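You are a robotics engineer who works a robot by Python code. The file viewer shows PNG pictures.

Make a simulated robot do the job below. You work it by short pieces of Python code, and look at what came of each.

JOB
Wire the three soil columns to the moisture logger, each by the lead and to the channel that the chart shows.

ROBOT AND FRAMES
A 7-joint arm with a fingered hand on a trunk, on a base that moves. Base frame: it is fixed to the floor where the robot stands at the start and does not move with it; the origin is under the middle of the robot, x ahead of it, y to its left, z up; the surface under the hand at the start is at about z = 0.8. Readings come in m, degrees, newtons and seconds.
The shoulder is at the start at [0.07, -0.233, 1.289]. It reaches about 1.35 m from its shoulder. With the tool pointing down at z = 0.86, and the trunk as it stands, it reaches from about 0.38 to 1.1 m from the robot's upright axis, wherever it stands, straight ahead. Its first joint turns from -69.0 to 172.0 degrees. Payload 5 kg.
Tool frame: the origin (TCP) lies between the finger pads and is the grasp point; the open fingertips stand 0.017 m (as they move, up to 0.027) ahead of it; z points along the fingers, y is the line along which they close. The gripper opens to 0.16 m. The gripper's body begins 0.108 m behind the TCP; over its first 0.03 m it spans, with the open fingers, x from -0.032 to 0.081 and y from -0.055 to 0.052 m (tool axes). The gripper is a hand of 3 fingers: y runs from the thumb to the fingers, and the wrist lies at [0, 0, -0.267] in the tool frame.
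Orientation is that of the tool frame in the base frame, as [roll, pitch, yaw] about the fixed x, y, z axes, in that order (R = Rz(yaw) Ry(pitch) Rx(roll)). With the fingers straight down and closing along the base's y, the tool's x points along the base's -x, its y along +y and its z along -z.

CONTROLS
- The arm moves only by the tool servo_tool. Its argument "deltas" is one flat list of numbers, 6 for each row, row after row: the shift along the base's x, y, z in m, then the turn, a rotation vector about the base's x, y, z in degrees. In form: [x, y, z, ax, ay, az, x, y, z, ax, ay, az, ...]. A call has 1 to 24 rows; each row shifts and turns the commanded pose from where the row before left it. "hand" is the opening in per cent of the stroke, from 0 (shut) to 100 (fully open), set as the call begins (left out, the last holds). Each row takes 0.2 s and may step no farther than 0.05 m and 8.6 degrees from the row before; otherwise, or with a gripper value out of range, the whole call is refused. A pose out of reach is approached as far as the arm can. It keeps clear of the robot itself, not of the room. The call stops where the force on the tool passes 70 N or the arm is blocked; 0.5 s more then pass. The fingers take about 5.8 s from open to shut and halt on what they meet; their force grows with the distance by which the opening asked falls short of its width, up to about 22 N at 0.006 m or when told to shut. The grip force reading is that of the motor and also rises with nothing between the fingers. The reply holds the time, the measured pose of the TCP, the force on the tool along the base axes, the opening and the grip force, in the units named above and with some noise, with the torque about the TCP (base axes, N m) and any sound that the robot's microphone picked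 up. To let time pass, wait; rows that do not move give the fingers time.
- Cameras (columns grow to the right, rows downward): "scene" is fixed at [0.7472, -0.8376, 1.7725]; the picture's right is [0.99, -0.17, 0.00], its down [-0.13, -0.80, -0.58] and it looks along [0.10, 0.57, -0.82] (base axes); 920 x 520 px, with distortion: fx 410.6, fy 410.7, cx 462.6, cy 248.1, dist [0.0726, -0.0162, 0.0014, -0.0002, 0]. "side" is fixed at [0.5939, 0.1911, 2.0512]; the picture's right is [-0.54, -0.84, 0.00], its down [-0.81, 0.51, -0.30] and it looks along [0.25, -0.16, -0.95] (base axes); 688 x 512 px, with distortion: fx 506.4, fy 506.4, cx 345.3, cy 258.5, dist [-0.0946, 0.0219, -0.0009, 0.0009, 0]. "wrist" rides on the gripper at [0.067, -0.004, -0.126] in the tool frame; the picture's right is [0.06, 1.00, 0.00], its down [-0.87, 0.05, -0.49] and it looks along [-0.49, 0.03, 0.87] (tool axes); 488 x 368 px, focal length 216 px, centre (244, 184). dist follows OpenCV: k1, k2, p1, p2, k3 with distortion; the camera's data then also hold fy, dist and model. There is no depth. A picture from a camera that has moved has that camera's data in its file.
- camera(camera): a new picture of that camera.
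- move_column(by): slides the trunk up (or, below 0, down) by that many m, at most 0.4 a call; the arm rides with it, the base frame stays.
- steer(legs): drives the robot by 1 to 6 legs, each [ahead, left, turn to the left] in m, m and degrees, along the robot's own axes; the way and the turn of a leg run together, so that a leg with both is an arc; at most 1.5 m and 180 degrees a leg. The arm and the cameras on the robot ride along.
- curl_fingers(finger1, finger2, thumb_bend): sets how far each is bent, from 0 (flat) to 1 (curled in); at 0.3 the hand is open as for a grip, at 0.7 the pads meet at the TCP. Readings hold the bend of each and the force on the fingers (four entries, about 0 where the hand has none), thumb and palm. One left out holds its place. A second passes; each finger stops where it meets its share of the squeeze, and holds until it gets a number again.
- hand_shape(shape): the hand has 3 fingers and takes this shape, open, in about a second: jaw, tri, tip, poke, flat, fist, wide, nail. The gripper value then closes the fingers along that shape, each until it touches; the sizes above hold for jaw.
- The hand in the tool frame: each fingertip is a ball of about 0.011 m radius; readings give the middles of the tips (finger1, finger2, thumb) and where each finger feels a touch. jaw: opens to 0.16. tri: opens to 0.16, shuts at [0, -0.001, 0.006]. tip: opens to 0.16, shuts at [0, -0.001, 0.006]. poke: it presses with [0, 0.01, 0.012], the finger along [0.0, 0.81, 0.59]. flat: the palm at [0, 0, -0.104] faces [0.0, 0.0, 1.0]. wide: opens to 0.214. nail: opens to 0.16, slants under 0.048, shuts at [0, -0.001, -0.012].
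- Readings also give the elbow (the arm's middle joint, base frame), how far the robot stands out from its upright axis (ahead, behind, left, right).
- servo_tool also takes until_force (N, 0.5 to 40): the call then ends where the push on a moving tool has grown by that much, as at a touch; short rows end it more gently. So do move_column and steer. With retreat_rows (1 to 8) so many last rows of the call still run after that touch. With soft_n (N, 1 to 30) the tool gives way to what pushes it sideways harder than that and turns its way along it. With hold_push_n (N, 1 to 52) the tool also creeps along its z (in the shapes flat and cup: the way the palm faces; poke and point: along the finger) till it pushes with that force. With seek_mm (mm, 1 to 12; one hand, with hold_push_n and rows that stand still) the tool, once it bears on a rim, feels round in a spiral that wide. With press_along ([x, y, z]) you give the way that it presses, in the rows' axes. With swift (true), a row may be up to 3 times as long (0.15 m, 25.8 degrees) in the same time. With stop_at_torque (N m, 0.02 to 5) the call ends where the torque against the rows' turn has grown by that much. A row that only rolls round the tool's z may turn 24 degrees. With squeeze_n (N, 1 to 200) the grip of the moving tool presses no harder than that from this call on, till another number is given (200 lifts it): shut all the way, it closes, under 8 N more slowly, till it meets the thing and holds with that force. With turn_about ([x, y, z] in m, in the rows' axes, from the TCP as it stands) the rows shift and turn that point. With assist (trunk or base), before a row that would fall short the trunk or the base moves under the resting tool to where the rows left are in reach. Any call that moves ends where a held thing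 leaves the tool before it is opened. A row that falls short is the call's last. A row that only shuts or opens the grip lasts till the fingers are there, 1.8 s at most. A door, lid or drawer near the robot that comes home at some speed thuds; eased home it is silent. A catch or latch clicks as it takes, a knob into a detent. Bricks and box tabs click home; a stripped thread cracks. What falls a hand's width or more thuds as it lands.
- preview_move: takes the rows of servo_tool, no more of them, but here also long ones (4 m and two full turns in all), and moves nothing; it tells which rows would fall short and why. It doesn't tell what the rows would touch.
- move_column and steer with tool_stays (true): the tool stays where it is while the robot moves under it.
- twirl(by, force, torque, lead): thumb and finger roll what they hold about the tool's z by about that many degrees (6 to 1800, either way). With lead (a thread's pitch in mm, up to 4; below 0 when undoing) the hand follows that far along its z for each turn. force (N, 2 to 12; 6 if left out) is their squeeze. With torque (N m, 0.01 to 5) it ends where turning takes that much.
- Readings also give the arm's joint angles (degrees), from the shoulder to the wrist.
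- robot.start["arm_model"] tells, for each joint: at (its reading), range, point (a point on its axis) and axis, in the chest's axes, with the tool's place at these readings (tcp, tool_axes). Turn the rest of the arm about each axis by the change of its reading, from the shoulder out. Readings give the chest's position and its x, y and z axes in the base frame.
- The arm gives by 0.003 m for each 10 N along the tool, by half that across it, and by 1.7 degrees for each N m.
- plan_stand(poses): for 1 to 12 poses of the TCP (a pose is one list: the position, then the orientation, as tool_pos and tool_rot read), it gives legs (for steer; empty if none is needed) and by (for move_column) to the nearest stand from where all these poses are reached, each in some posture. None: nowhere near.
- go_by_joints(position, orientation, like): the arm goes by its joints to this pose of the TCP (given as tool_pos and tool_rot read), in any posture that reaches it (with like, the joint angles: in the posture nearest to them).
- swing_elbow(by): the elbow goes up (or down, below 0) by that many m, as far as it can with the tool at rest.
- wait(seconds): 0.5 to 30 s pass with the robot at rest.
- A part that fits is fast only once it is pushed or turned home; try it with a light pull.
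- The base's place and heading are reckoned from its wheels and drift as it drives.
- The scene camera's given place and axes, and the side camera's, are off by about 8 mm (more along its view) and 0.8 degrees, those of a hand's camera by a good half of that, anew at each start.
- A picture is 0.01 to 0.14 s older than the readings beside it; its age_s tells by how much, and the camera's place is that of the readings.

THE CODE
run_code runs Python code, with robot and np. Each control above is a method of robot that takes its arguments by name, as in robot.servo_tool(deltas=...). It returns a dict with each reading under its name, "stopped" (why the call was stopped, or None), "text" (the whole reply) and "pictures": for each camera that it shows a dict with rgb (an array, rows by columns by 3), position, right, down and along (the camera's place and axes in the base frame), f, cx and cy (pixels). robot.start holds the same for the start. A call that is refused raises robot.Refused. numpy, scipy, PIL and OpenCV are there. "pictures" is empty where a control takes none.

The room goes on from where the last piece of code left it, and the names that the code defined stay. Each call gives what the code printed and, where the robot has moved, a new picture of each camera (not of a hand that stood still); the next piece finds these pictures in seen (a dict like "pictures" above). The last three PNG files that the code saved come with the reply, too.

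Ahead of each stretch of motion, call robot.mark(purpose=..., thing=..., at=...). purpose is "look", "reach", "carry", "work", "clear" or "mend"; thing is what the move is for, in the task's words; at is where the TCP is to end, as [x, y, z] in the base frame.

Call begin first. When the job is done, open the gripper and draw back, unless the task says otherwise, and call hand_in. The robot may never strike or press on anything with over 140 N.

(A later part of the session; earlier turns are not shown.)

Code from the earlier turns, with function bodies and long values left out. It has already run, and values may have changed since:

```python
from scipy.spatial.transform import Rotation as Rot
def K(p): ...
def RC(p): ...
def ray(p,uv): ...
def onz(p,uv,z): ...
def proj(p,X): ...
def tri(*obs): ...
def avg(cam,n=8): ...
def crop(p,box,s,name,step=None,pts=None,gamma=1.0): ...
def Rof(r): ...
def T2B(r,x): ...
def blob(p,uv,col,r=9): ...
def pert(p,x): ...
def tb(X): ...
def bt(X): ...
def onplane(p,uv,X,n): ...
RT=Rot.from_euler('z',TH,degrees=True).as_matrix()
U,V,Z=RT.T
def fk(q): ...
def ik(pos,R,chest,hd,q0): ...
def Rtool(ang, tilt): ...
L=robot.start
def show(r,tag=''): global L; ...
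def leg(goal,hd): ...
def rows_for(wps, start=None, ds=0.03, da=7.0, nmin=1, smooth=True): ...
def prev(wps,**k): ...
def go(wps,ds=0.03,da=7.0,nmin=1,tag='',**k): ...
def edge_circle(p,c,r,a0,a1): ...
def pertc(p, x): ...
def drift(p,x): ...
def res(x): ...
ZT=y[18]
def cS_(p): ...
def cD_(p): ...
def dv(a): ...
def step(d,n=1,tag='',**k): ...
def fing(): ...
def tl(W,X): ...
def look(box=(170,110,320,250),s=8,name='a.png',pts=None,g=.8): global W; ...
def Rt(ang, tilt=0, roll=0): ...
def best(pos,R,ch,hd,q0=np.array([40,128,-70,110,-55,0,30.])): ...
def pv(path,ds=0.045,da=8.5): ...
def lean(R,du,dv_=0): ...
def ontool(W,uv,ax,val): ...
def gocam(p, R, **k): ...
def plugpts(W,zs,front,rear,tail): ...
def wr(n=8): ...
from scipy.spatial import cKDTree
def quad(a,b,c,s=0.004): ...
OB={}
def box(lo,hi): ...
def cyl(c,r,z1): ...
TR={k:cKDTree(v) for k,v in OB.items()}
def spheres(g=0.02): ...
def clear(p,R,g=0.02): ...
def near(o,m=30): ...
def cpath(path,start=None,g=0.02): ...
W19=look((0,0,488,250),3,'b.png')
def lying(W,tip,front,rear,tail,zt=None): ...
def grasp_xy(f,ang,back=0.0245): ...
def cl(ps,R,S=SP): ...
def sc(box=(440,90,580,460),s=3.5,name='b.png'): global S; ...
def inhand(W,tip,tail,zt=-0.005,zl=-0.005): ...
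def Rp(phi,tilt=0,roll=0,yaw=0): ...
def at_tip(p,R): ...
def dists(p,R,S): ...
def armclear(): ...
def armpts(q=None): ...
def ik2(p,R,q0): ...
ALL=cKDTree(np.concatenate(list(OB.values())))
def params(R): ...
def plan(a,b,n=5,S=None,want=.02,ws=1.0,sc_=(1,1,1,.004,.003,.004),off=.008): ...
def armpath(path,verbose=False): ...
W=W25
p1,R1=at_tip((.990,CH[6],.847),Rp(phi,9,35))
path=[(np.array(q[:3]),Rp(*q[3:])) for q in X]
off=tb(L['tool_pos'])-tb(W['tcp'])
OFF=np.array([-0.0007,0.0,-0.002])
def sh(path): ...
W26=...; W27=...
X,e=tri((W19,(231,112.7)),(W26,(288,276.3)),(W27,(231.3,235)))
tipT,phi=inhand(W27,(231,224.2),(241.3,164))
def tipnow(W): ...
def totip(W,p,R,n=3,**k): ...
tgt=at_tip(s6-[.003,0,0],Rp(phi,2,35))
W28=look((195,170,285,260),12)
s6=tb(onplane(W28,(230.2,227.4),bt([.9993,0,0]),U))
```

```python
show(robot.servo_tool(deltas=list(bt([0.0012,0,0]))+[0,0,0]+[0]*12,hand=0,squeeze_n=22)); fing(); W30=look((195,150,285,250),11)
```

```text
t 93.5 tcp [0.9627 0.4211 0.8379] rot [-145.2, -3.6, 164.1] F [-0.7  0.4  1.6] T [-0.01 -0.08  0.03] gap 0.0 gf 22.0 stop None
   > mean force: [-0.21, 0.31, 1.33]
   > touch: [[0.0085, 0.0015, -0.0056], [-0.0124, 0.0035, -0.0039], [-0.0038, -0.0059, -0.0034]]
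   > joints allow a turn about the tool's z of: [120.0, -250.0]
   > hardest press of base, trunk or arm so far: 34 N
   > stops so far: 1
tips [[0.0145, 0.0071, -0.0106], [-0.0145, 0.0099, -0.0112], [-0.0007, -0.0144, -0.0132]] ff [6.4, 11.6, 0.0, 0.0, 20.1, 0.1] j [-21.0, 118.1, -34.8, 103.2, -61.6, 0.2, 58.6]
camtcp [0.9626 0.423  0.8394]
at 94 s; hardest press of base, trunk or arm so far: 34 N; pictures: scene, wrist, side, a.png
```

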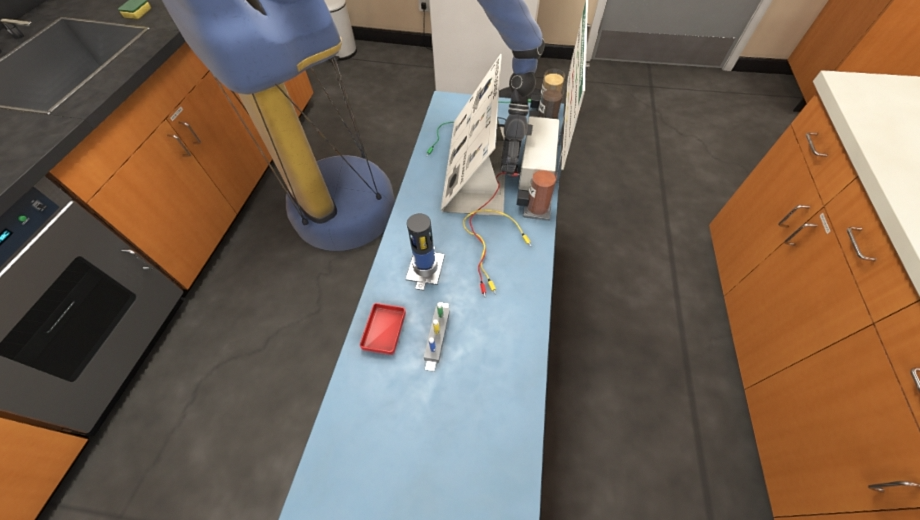

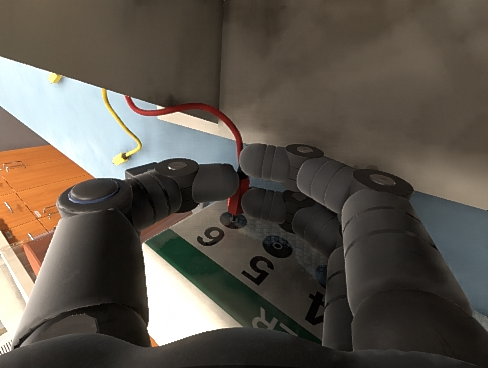

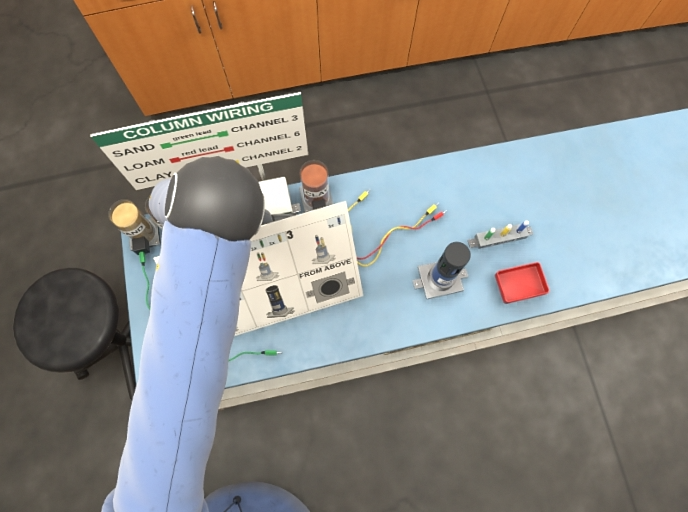

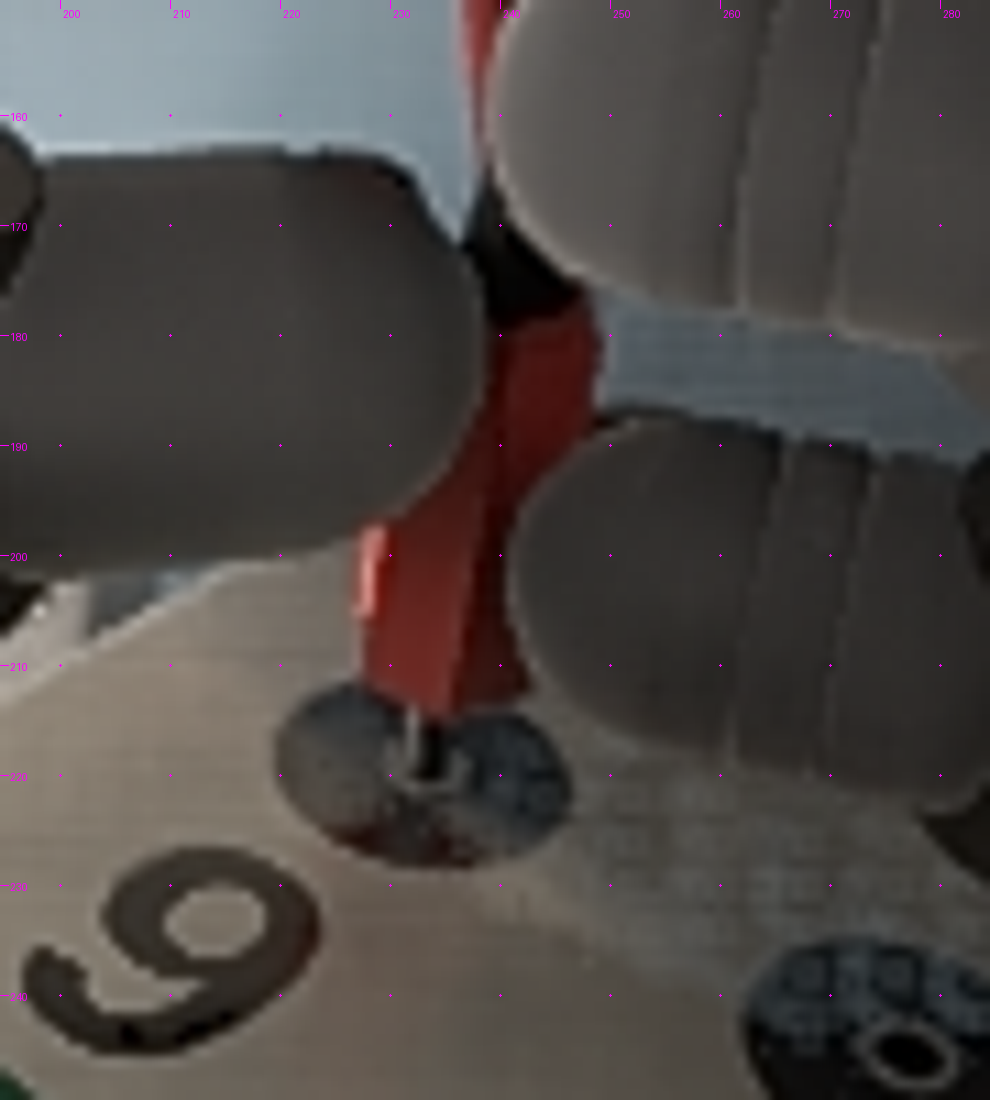

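```python
step([0.0155,0,0],9,until_force=22); fing(); W31=look((195,150,285,250),11,g=.6)
```

```text
t 95.6 tcp [0.9716 0.4207 0.8369] rot [-145.1, -3.7, 163.9] F [-22.2   2.8   3.5] T [ 0.   -0.16  0.04] gap 0.0 gf 22.2 stop None
   > touch: [[0.009, 0.0008, -0.0059], [-0.0122, 0.0027, -0.0049], [-0.0033, -0.0061, -0.0054]]
   > joints allow a turn about the tool's z of: [120.0, -250.0]
   > heard: snap
   > hardest press of base, trunk or arm so far: 34 N
   > stops so far: 1
tips [[0.0145, 0.0071, -0.0106], [-0.0145, 0.0099, -0.0112], [-0.0007, -0.0144, -0.0132]] ff [12.5, 14.0, 0.1, 0.1, 22.3, 0.0] j [-21.9, 117.6, -33.6, 101.4, -62.0, 0.9, 57.4]
camtcp [0.9719 0.4216 0.8394]
at 96 s; hardest press of base, trunk or arm so far: 34 N; pictures: scene, wrist, side, a.png
```

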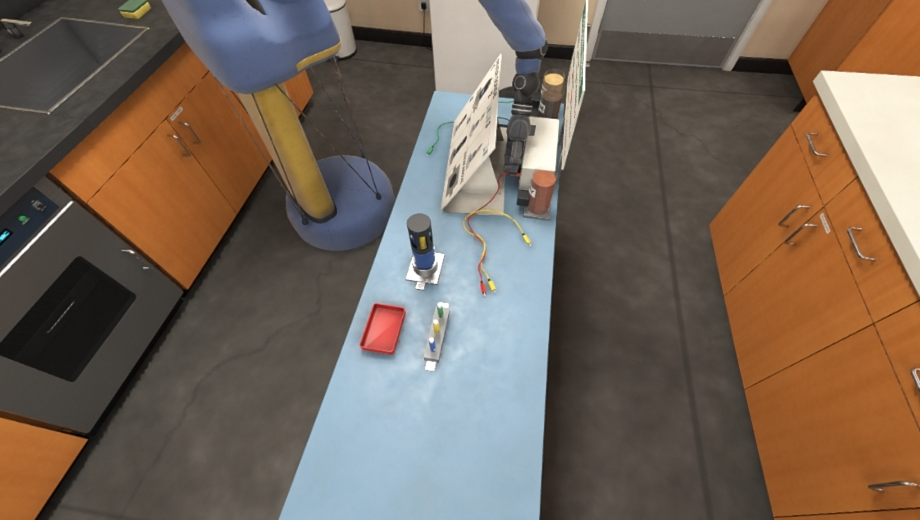

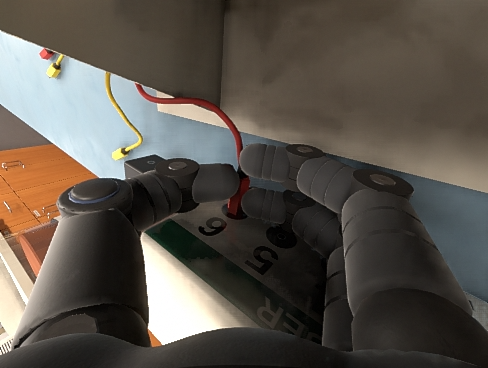

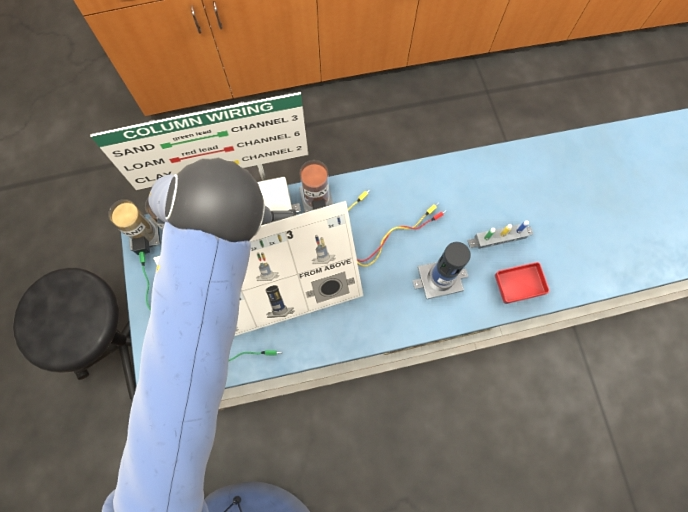

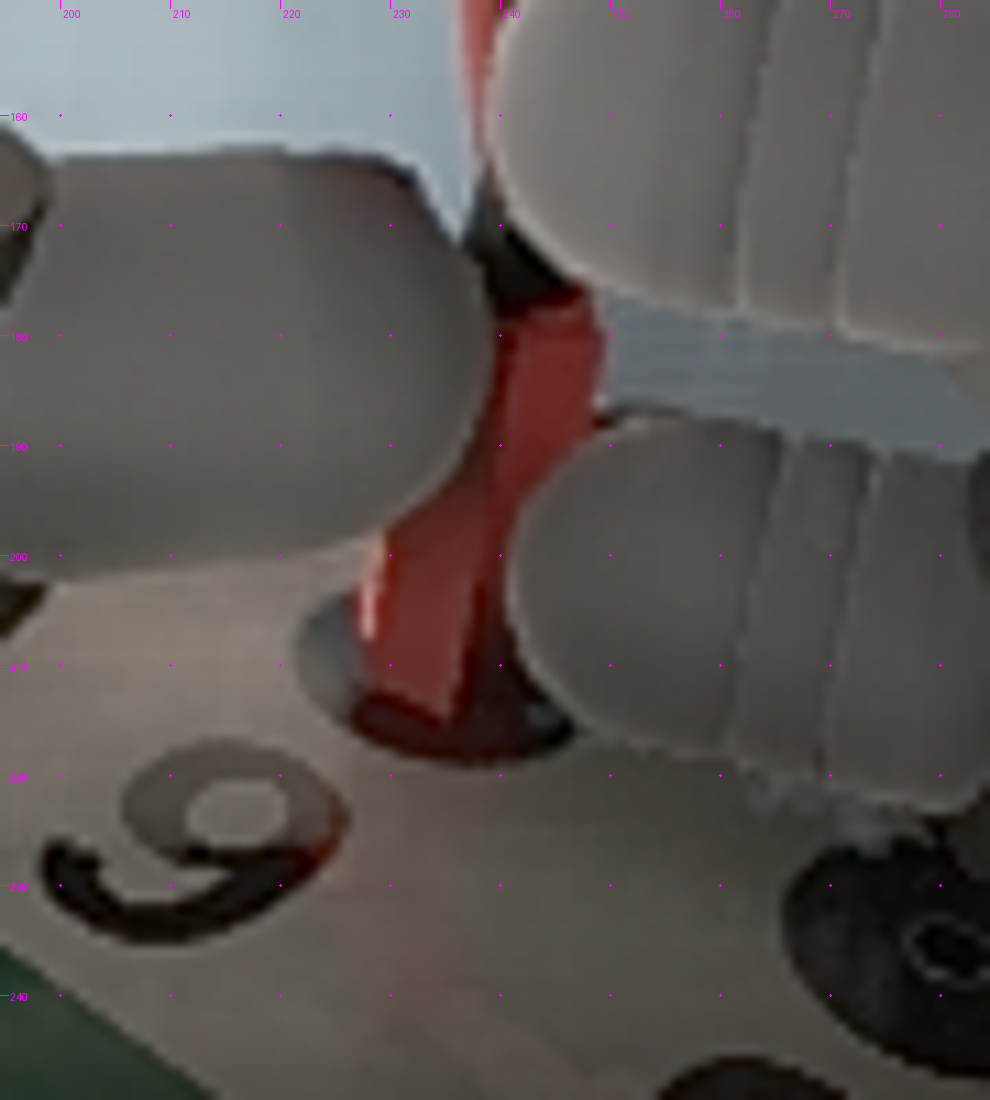

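```python
show(robot.servo_tool(deltas=(list(bt([-0.0026,0,0]))+[0,0,0])*3+[0]*12)); W32=look((195,150,285,250),6,g=.6)
S=sc((450,170,560,310),9)
def addplug(n,v):
    global ALL
    t,u=np.meshgrid(np.linspace(0,6.283,12),np.linspace(.962,1.0,14)); OB[n]=np.c_[u.ravel(),v+.0062*np.cos(t.ravel()),.844+.0062*np.sin(t.ravel())]; TR[n]=cKDTree(OB[n]); ALL=cKDTree(np.concatenate(list(OB.values())))
addplug('p6',.4225); addplug('psand',.794)
SO=spheres(0.022); W=W32; c0=tb(W['tcp']); pr=params(W['R'])
a=c0-0.025*(RT.T@W['R'])[:,2]+[-.008,0,0]
path=[(a,Rp(pr[0],4,pr[2]))]+plan((*a,pr[0],4,pr[2]),(1.0,.36,.99,0,2,10),4,S=SO,want=.018)
cpath(path,g=.022); armpath(path,True); pv(path)
```

```text
t 96.9 tcp [0.9704 0.4209 0.8396] rot [-145.3, -3.5, 164.1] F [ 1.3  0.7 -0.2] T [-0.02 -0.02  0.01] gap 0.0 gf 21.9 stop None
   > mean force: [0.05, 0.44, 1.54]
   > touch: [[0.0088, 0.0015, -0.0057], [-0.0119, 0.0026, -0.0052], [-0.0042, -0.0056, -0.0047]]
   > joints allow a turn about the tool's z of: [120.0, -250.0]
   > hardest press of base, trunk or arm so far: 34 N
   > stops so far: 1
camtcp [0.9719 0.4217 0.8396]
[[ 0.9621  0.4673  0.8839 16.8265  9.4207 41.0649]
 [ 0.9744  0.4796  0.9115 25.729   9.1456 41.4414]
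 [ 0.9936  0.4594  0.9507 24.5202  4.8117 33.8841]
 [ 0.9997  0.4154  0.9747 14.3739  2.8386 22.6696]
 [ 1.      0.36    0.99    0.      2.     10.    ]]
   sign (10, 'cam', [0.981, 0.473, 0.924])
   logger (5, 'finger', [0.97, 0.421, 0.84])
   base (9, 'finger', [0.97, 0.421, 0.84])
   p6 (5, 'thumb', [0.97, 0.421, 0.84])
   table (12, 'finger', [0.97, 0.421, 0.84])
forearm axis to (chart,sign): [(133, 102), (131, 108), (127, 120), (122, 124), (118, 127), (115, 129), (112, 140), (108, 154), (106, 174), (108, 196), (113, 214), (122, 229), (132, 242), (142, 252), (149, 260), (157, 267), (164, 272), (168, 275)] end q [ 11. 126. -59.  93. -53.  27.  40.]
every row is in reach
at 97 s; hardest press of base, trunk or arm so far: 34 N; pictures: scene, wrist, side, a.png, b.png
```

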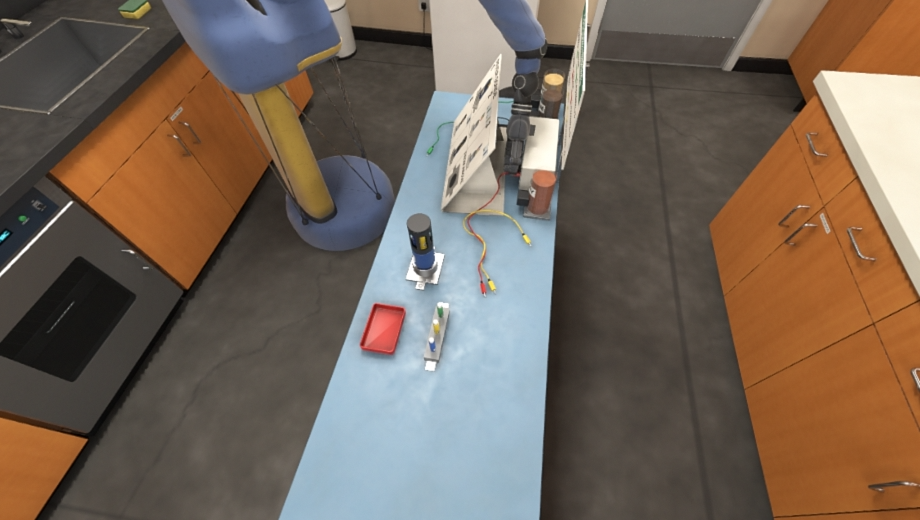

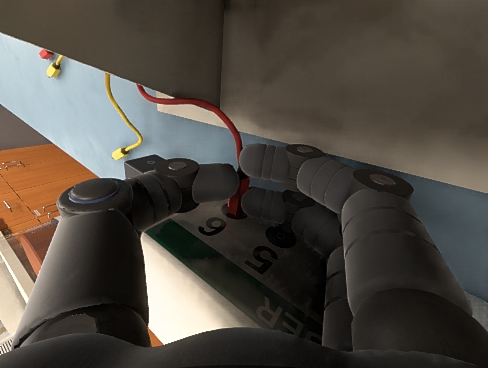

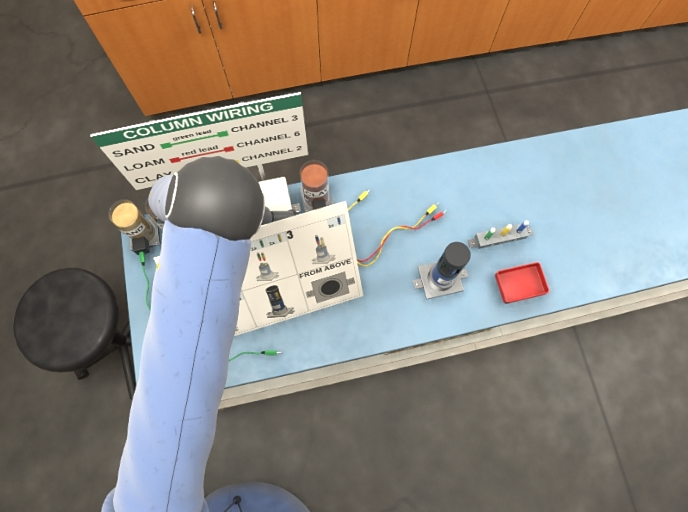

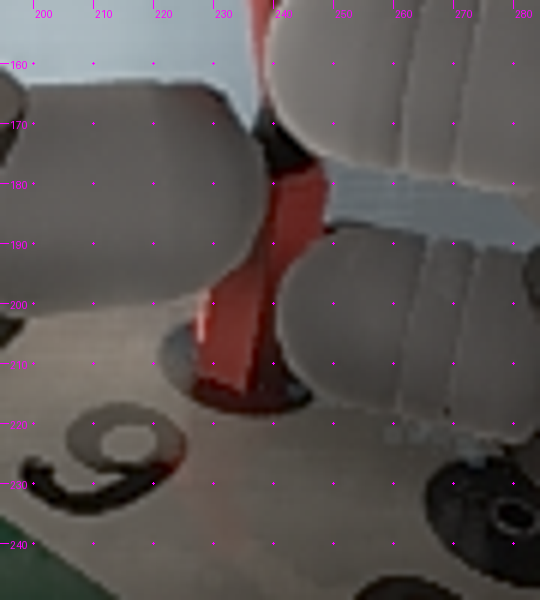

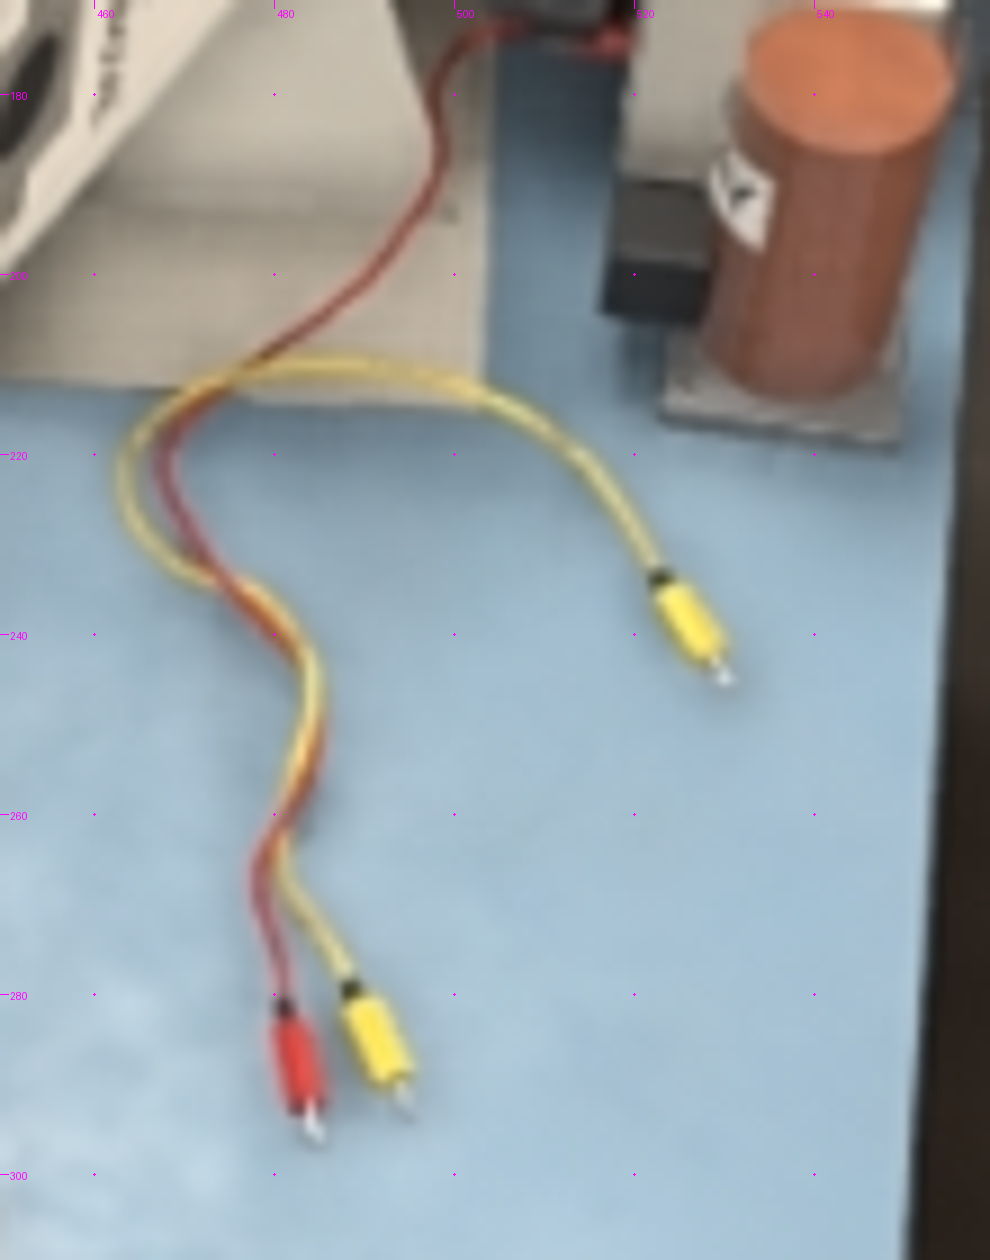

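```python
D=cD_(avg('side',5))
ya,yb=tb(onz(S,(530.3,245.3),ZT+.006)),tb(onz(S,(522.6,233.3),ZT+.006)); yang=np.degrees(np.arctan2(*(ya-yb)[1::-1])); print(ya,yb,yang, tb(tri((S,blob(S,(526.3,238.7),'y',11)),(D,blob(D,(363,194),'y')))[0]))
g=grasp_xy(ya-dv(yang)*.015,yang)
path2=[((1.0,.27,.99),Rt(-15)),((1.015,.205,.96),Rt(-45)),((g[0],g[1],.90),Rt(yang)),((g[0],g[1],.84),Rt(yang))]
cpath(path2+[((g[0],g[1],.803),Rt(yang))],start=(bt(path[-1][0]),path[-1][1]),g=.022); armpath(path+path2+[((g[0],g[1],.803),Rt(yang))],True)
ok=pv(path+path2)
show(robot.servo_tool(deltas=list(bt([-0.0012,0,0]))+[0,0,0]+[0]*12))
if ok:
    robot.mark(purpose='clear',thing='red plug in channel 6',at=bt([1.0,.36,.99]).tolist())
    show(robot.servo_tool(deltas=[0]*6,hand=14))
    go(sh(path[:4]),ds=.012,da=3.5); W33=look((100,20,400,250),4); armclear()
```

```text
[1.0568 0.1776 0.8091] [1.0311 0.2168 0.8091] -56.792618793454544 [1.0436 0.1999 0.8083]
   sign (31, 'cam', [1.008, 0.237, 0.975])
   clay (16, 'finger', [1.035, 0.211, 0.905])
   table (1, 'thumb', [1.037, 0.212, 0.803])
forearm axis to (chart,sign): [(133, 102), (131, 108), (127, 120), (122, 124), (118, 127), (115, 129), (112, 139), (108, 153), (107, 173), (107, 195), (113, 213), (121, 227), (131, 240), (142, 252), (148, 259), (156, 266), (163, 272), (169, 275), (171, 275), (174, 275), (176, 274), (178, 272), (175, 269), (170, 264), (166, 260), (162, 256), (160, 252), (158, 249), (147, 238), (133, 224), (119, 210), (111, 196), (109, 179), (110, 162), (110, 146), (111, 130), (111, 122)] end q [ 36. 108. -88.  68. -46.  31.  79.]
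every row is in reach
 t 97.5 tcp [0.9701 0.4207 0.8399] rot [-145.2, -3.5, 164.2] F [5.4 0.6 0.3] T [0.02 0.01 0.02] gap 0.0 gf 22.2 stop None
   > mean force: [3.96, -0.79, 0.64]
   > touch: [[0.0099, 0.0, -0.0062], [-0.0117, 0.0028, -0.0058], [-0.0043, -0.0067, -0.0054]]
   > joints allow a turn about the tool's z of: [120.0, -250.0]
   > hardest press of base, trunk or arm so far: 34 N
   > stops so far: 1
 t 99.5 tcp [0.9715 0.4205 0.8385] rot [-145.2, -3.6, 164.0] F [-0.3 -0.9  0. ] T [ 0.02  0.02 -0.01] gap 0.0218 gf 0.1 stop None
   > mean force: [1.5, -0.01, -0.13]
   > joints allow a turn about the tool's z of: [120.0, -250.0]
   > hardest press of base, trunk or arm so far: 34 N
   > stops so far: 1
 t 102.8 tcp [0.9908 0.4597 0.9466] rot [-150.5, -17.9, -178.9] F [-0.5 -1.2  0.1] T [ 0.03  0.   -0.03] gap 0.022 gf 0.1 stop None
   > joints allow a turn about the tool's z of: [140.0, -220.0]
   > hardest press of base, trunk or arm so far: 34 N
   > stops so far: 1
camtcp [0.9908 0.4611 0.9495]
{'link-sign': 113, 'link-chart': 67, 'fore-sign': 156, 'fore-chart': 73}
at 103 s; hardest press of base, trunk or arm so far: 34 N; pictures: scene, wrist, side, a.png
```

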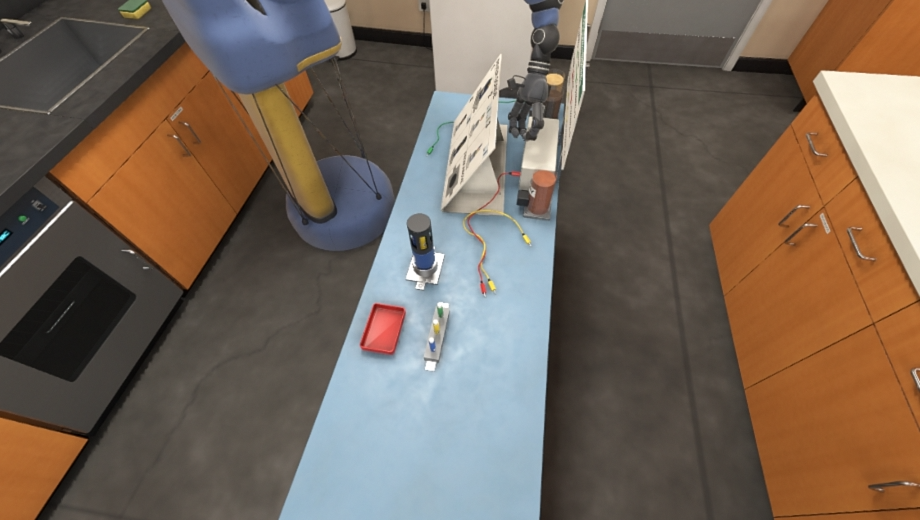

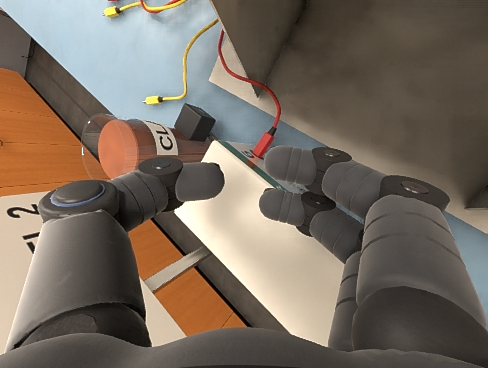

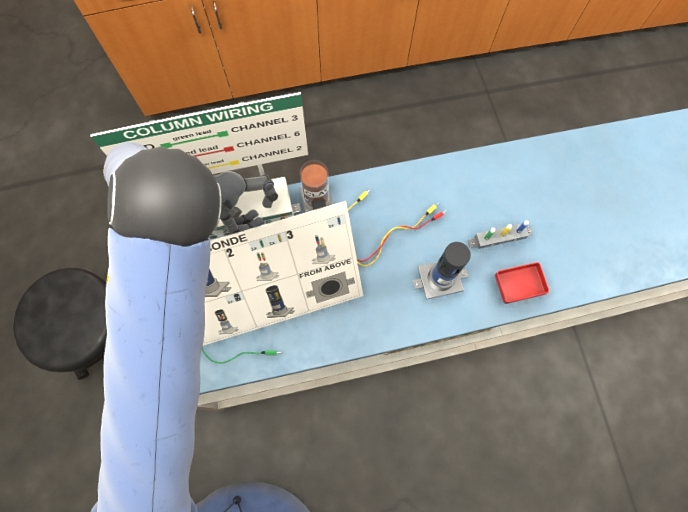

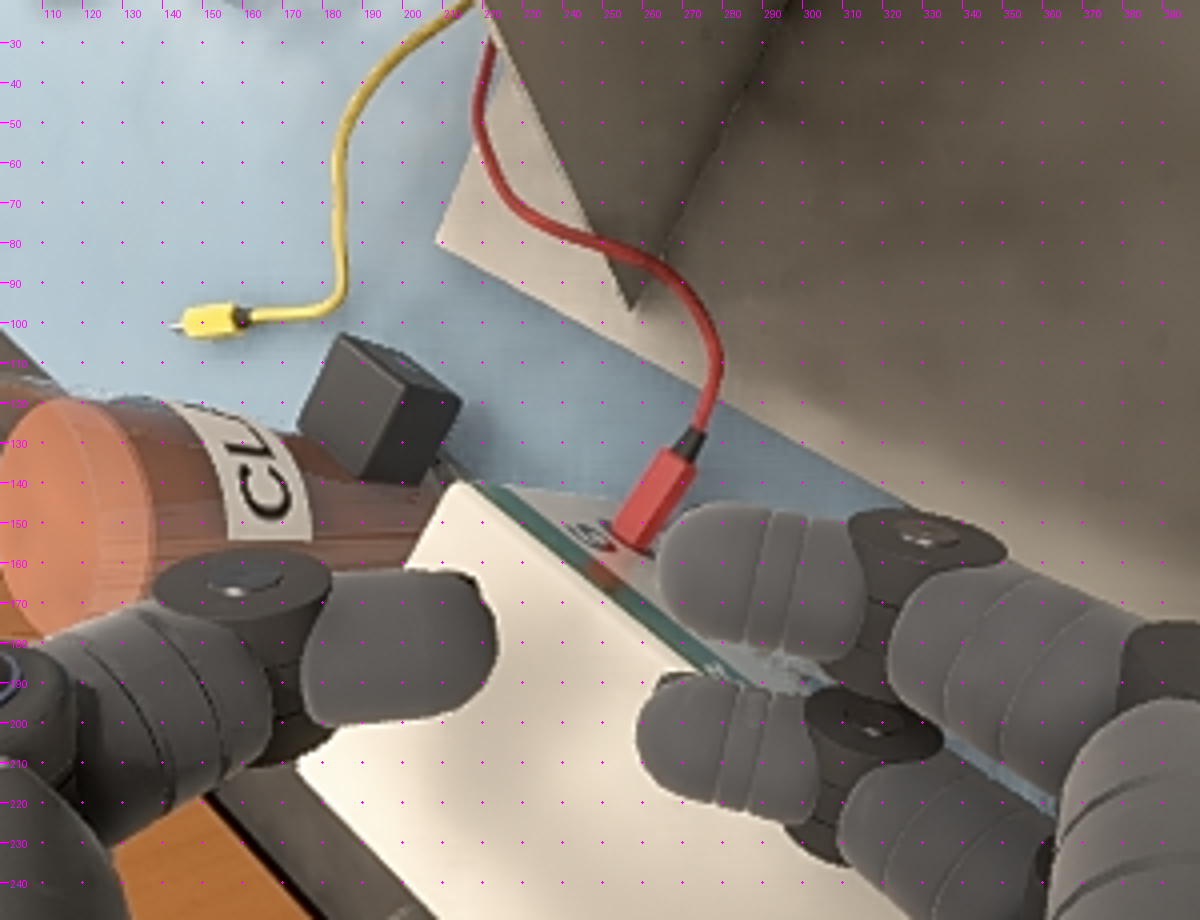

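```python
robot.mark(purpose='reach',thing='yellow lead, first plug',at=bt([g[0],g[1],0.80]).tolist())
path2=path[4:]+[((1.0,.27,.99),Rt(-15)),((1.015,.20,.96),Rt(-45)),((g[0]-.004,g[1]-.006,.90),Rt(yang)),((g[0],g[1],.84),Rt(yang))]
cpath(path2,g=.022)
if pv(path2):
    go(sh(path2),ds=.028,da=6.5); armclear(); fing(); W34=look((170,90,320,230),8)
```

```text
sign (16, 'cam', [0.991, 0.46, 0.947])
   logger (27, 'finger', [0.991, 0.46, 0.947])
   clay (16, 'finger', [1.037, 0.212, 0.84])
every row is in reach
 t 107.0 tcp [1.0364 0.2116 0.8388] rot [-179.8, 0.1, 103.1] F [0.6 0.  0.2] T [-0.02  0.   -0.01] gap 0.022 gf 0.1 stop None
   > joints allow a turn about the tool's z of: [110.0, -320.0]
   > hardest press of base, trunk or arm so far: 34 N
   > stops so far: 1
{'link-sign': 91, 'link-chart': 69, 'fore-sign': 107, 'fore-chart': 69}
tips [[0.015, 0.0219, -0.0123], [-0.015, 0.0221, -0.0122], [0.0001, -0.024, -0.0124]] ff [0.0, 0.0, 0.0, 0.1, 0.1, 0.0] j [35.8, 111.5, -84.4, 70.2, -49.9, 30.6, 78.1]
camtcp [1.0347 0.2101 0.841 ]
at 107 s; hardest press of base, trunk or arm so far: 34 N; pictures: scene, wrist, side, a.png
```

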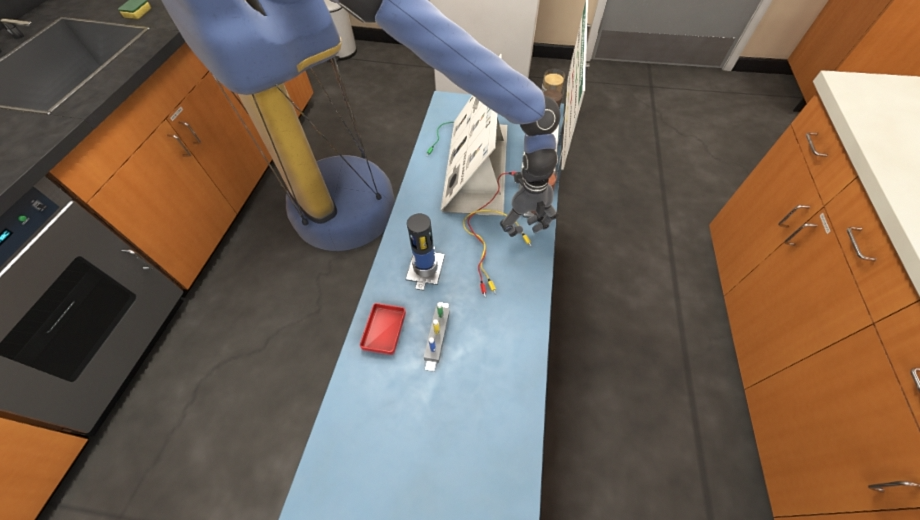

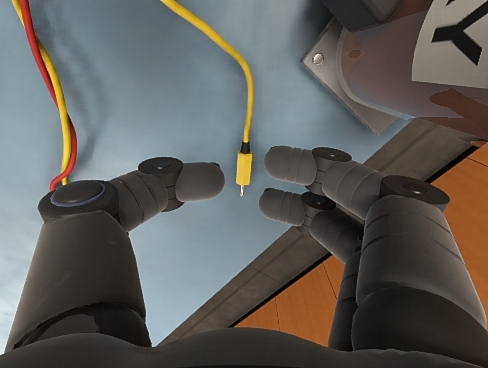

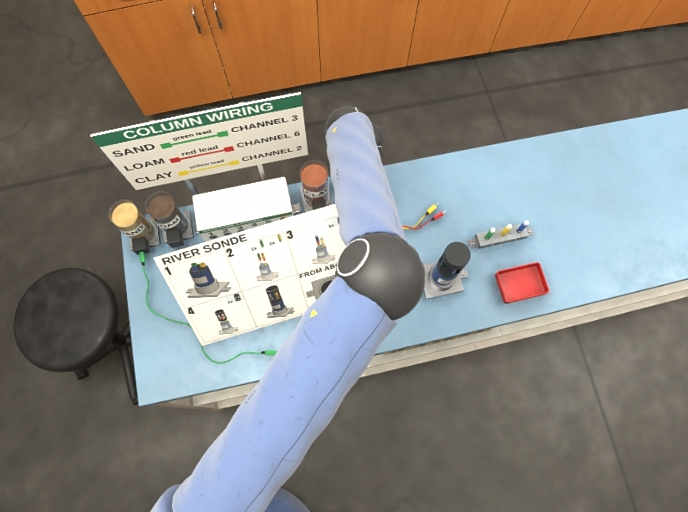

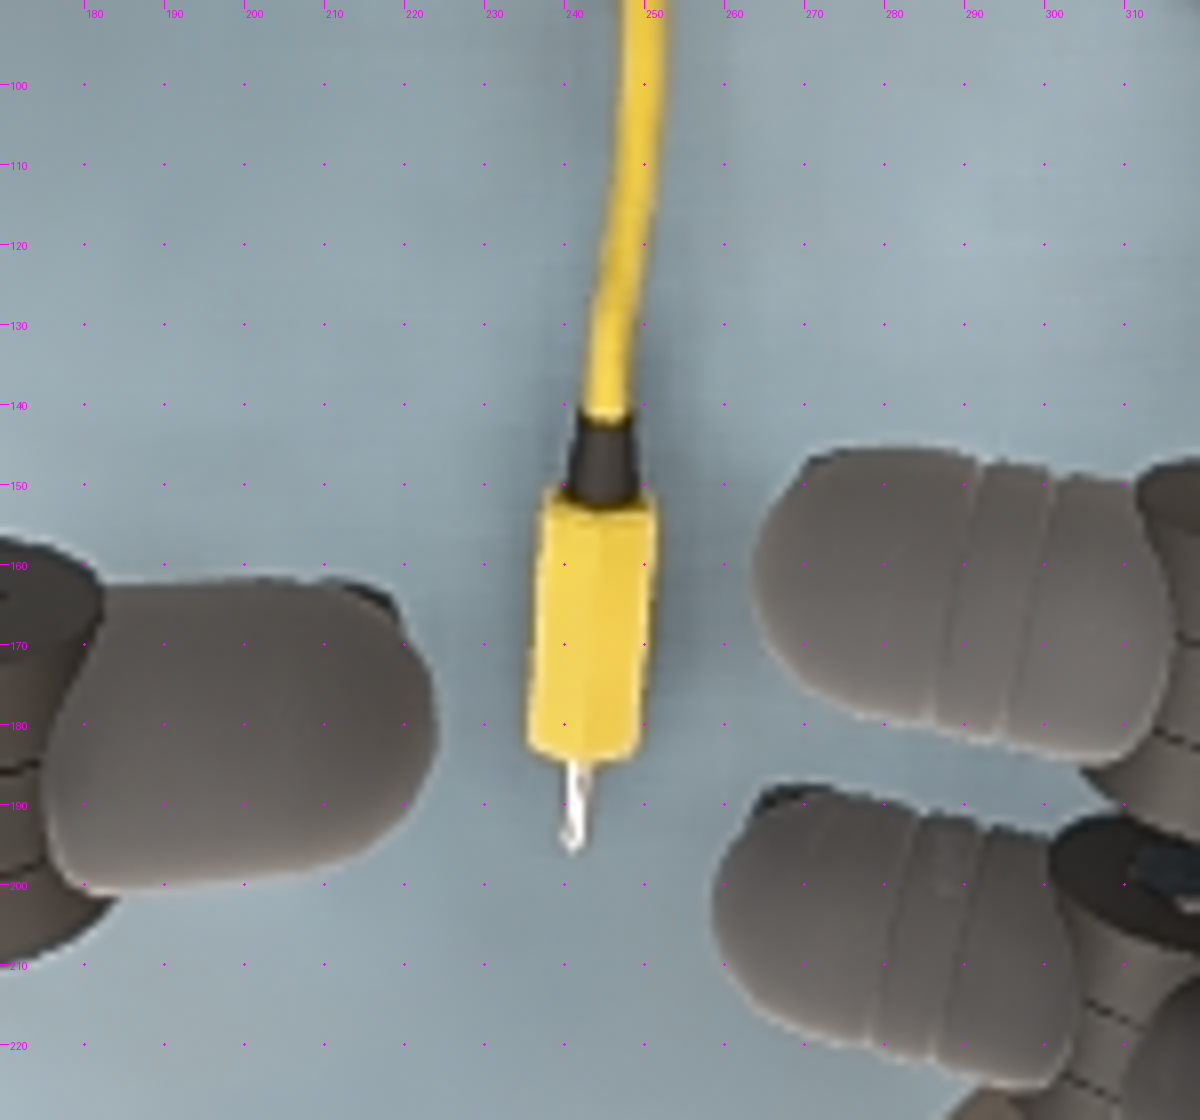

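```python
def down(f,ang,back=0.024):
    g=grasp_xy(f,ang,back); d=np.array([g[0],g[1],ZT+.007])-tb(W['tcp']); rv=Rot.from_matrix(Rt(ang)@W['R'].T).as_rotvec(degrees=True)
    n=max(3,int(np.linalg.norm(rv)/6)+1,int(np.linalg.norm(d)/.02)+1)
    show(robot.servo_tool(deltas=[float(a) for a in np.r_[bt(d),rv]/n]*n))
    step([0,0,-0.013],6,until_force=3); fing()
def shutlift(thing,at):
    step([0,0,0],5,hand=0,squeeze_n=8,hold_push_n=2.5); fing()
    robot.mark(purpose='carry',thing=thing,at=bt(at).tolist())
    step([0,0,0.032],4); fing()
W=W34; f,ang=lying(W34,(241,196.3),(242.2,184.7),(244.2,154),(245.3,141))
down(f,ang+2); W35=look(name='b.png',s=5)
shutlift('yellow lead plug to logger channel 2',[.973,.57,.837]); W36=look()
```

```text
len 0.0512 0.0273 front [1.0475 0.1911 0.8091] ang -56.73660094107734
 t 107.9 tcp [1.0355 0.2128 0.8079] rot [-180.0, 0.1, 105.1] F [-0.4 -0.5  0.3] T [-0.03  0.01  0.01] gap 0.022 gf 0.0 stop None
   > joints allow a turn about the tool's z of: [110.0, -320.0]
   > hardest press of base, trunk or arm so far: 34 N
   > stops so far: 1
 t 109.7 tcp [1.0377 0.214  0.7993] rot [179.9, 0.1, 105.1] F [ 0.1 -0.3  0.7] T [0.04 0.   0.02] gap 0.0224 gf 0.1 stop stopped in row 6: the force on the tool changed by as much as was asked; the commanded pose now lies on the row's line, as far along as the tool got
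   > touch: [-, -, [0.0012, -0.0227, -0.0007]]
   > joints allow a turn about the tool's z of: [110.0, -320.0]
   > hardest press of base, trunk or arm so far: 34 N
   > stops so far: 1
   > stopped in row 6: the force on the tool changed by as much as was asked; the commanded pose now lies on the row's line, as far along as the tool got
tips [[0.015, 0.0219, -0.0123], [-0.015, 0.0221, -0.0122], [0.0001, -0.024, -0.0124]] ff [0.1, 0.0, 0.0, 0.0, 0.4, 0.1] j [36.8, 109.2, -87.9, 69.4, -46.2, 29.9, 77.9]
camtcp [1.0376 0.2121 0.8008]
 t 112.1 tcp [1.0367 0.2138 0.7987] rot [179.9, 0.1, 105.1] F [0.2 0.2 1.3] T [0.   0.02 0.02] gap 0.0035 gf 4.4 stop None
   > mean force: [0.24, -0.31, 2.38]
   > touch: [[0.0108, 0.0014, -0.0066], [-0.0162, 0.0058, -0.007], [0.0002, -0.0081, -0.0075]]
   > joints allow a turn about the tool's z of: [110.0, -320.0]
   > hardest press of base, trunk or arm so far: 34 N
   > stops so far: 1
tips [[0.0153, 0.0073, -0.0125], [-0.0142, 0.0139, -0.0109], [0.0001, -0.0158, -0.013]] ff [1.3, 2.4, 0.1, 0.1, 5.1, 0.0] j [36.9, 109.2, -88.1, 69.5, -46.0, 29.9, 77.9]
 t 113.5 tcp [1.0381 0.2131 0.8297] rot [179.9, 0.1, 105.1] F [ 0.7 -0.6 -0.4] T [ 0.02  0.01 -0.01] gap 0.0013 gf 8.1 stop None
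   > touch: [[0.0097, 0.0008, -0.0056], [-0.019, 0.0053, -0.004], [0.0004, -0.0064, -0.0076]]
   > joints allow a turn about the tool's z of: [110.0, -320.0]
   > hardest press of base, trunk or arm so far: 34 N
   > stops so far: 1
tips [[0.0149, 0.0081, -0.0111], [-0.0154, 0.0116, -0.012], [0.0004, -0.015, -0.0131]] ff [1.9, 3.0, 0.0, 0.0, 6.8, 0.1] j [35.7, 111.1, -85.1, 70.3, -48.5, 30.5, 76.9]
camtcp [1.0373 0.211  0.8314]
at 114 s; hardest press of base, trunk or arm so far: 34 N; pictures: scene, wrist, side, b.png, a.png
```

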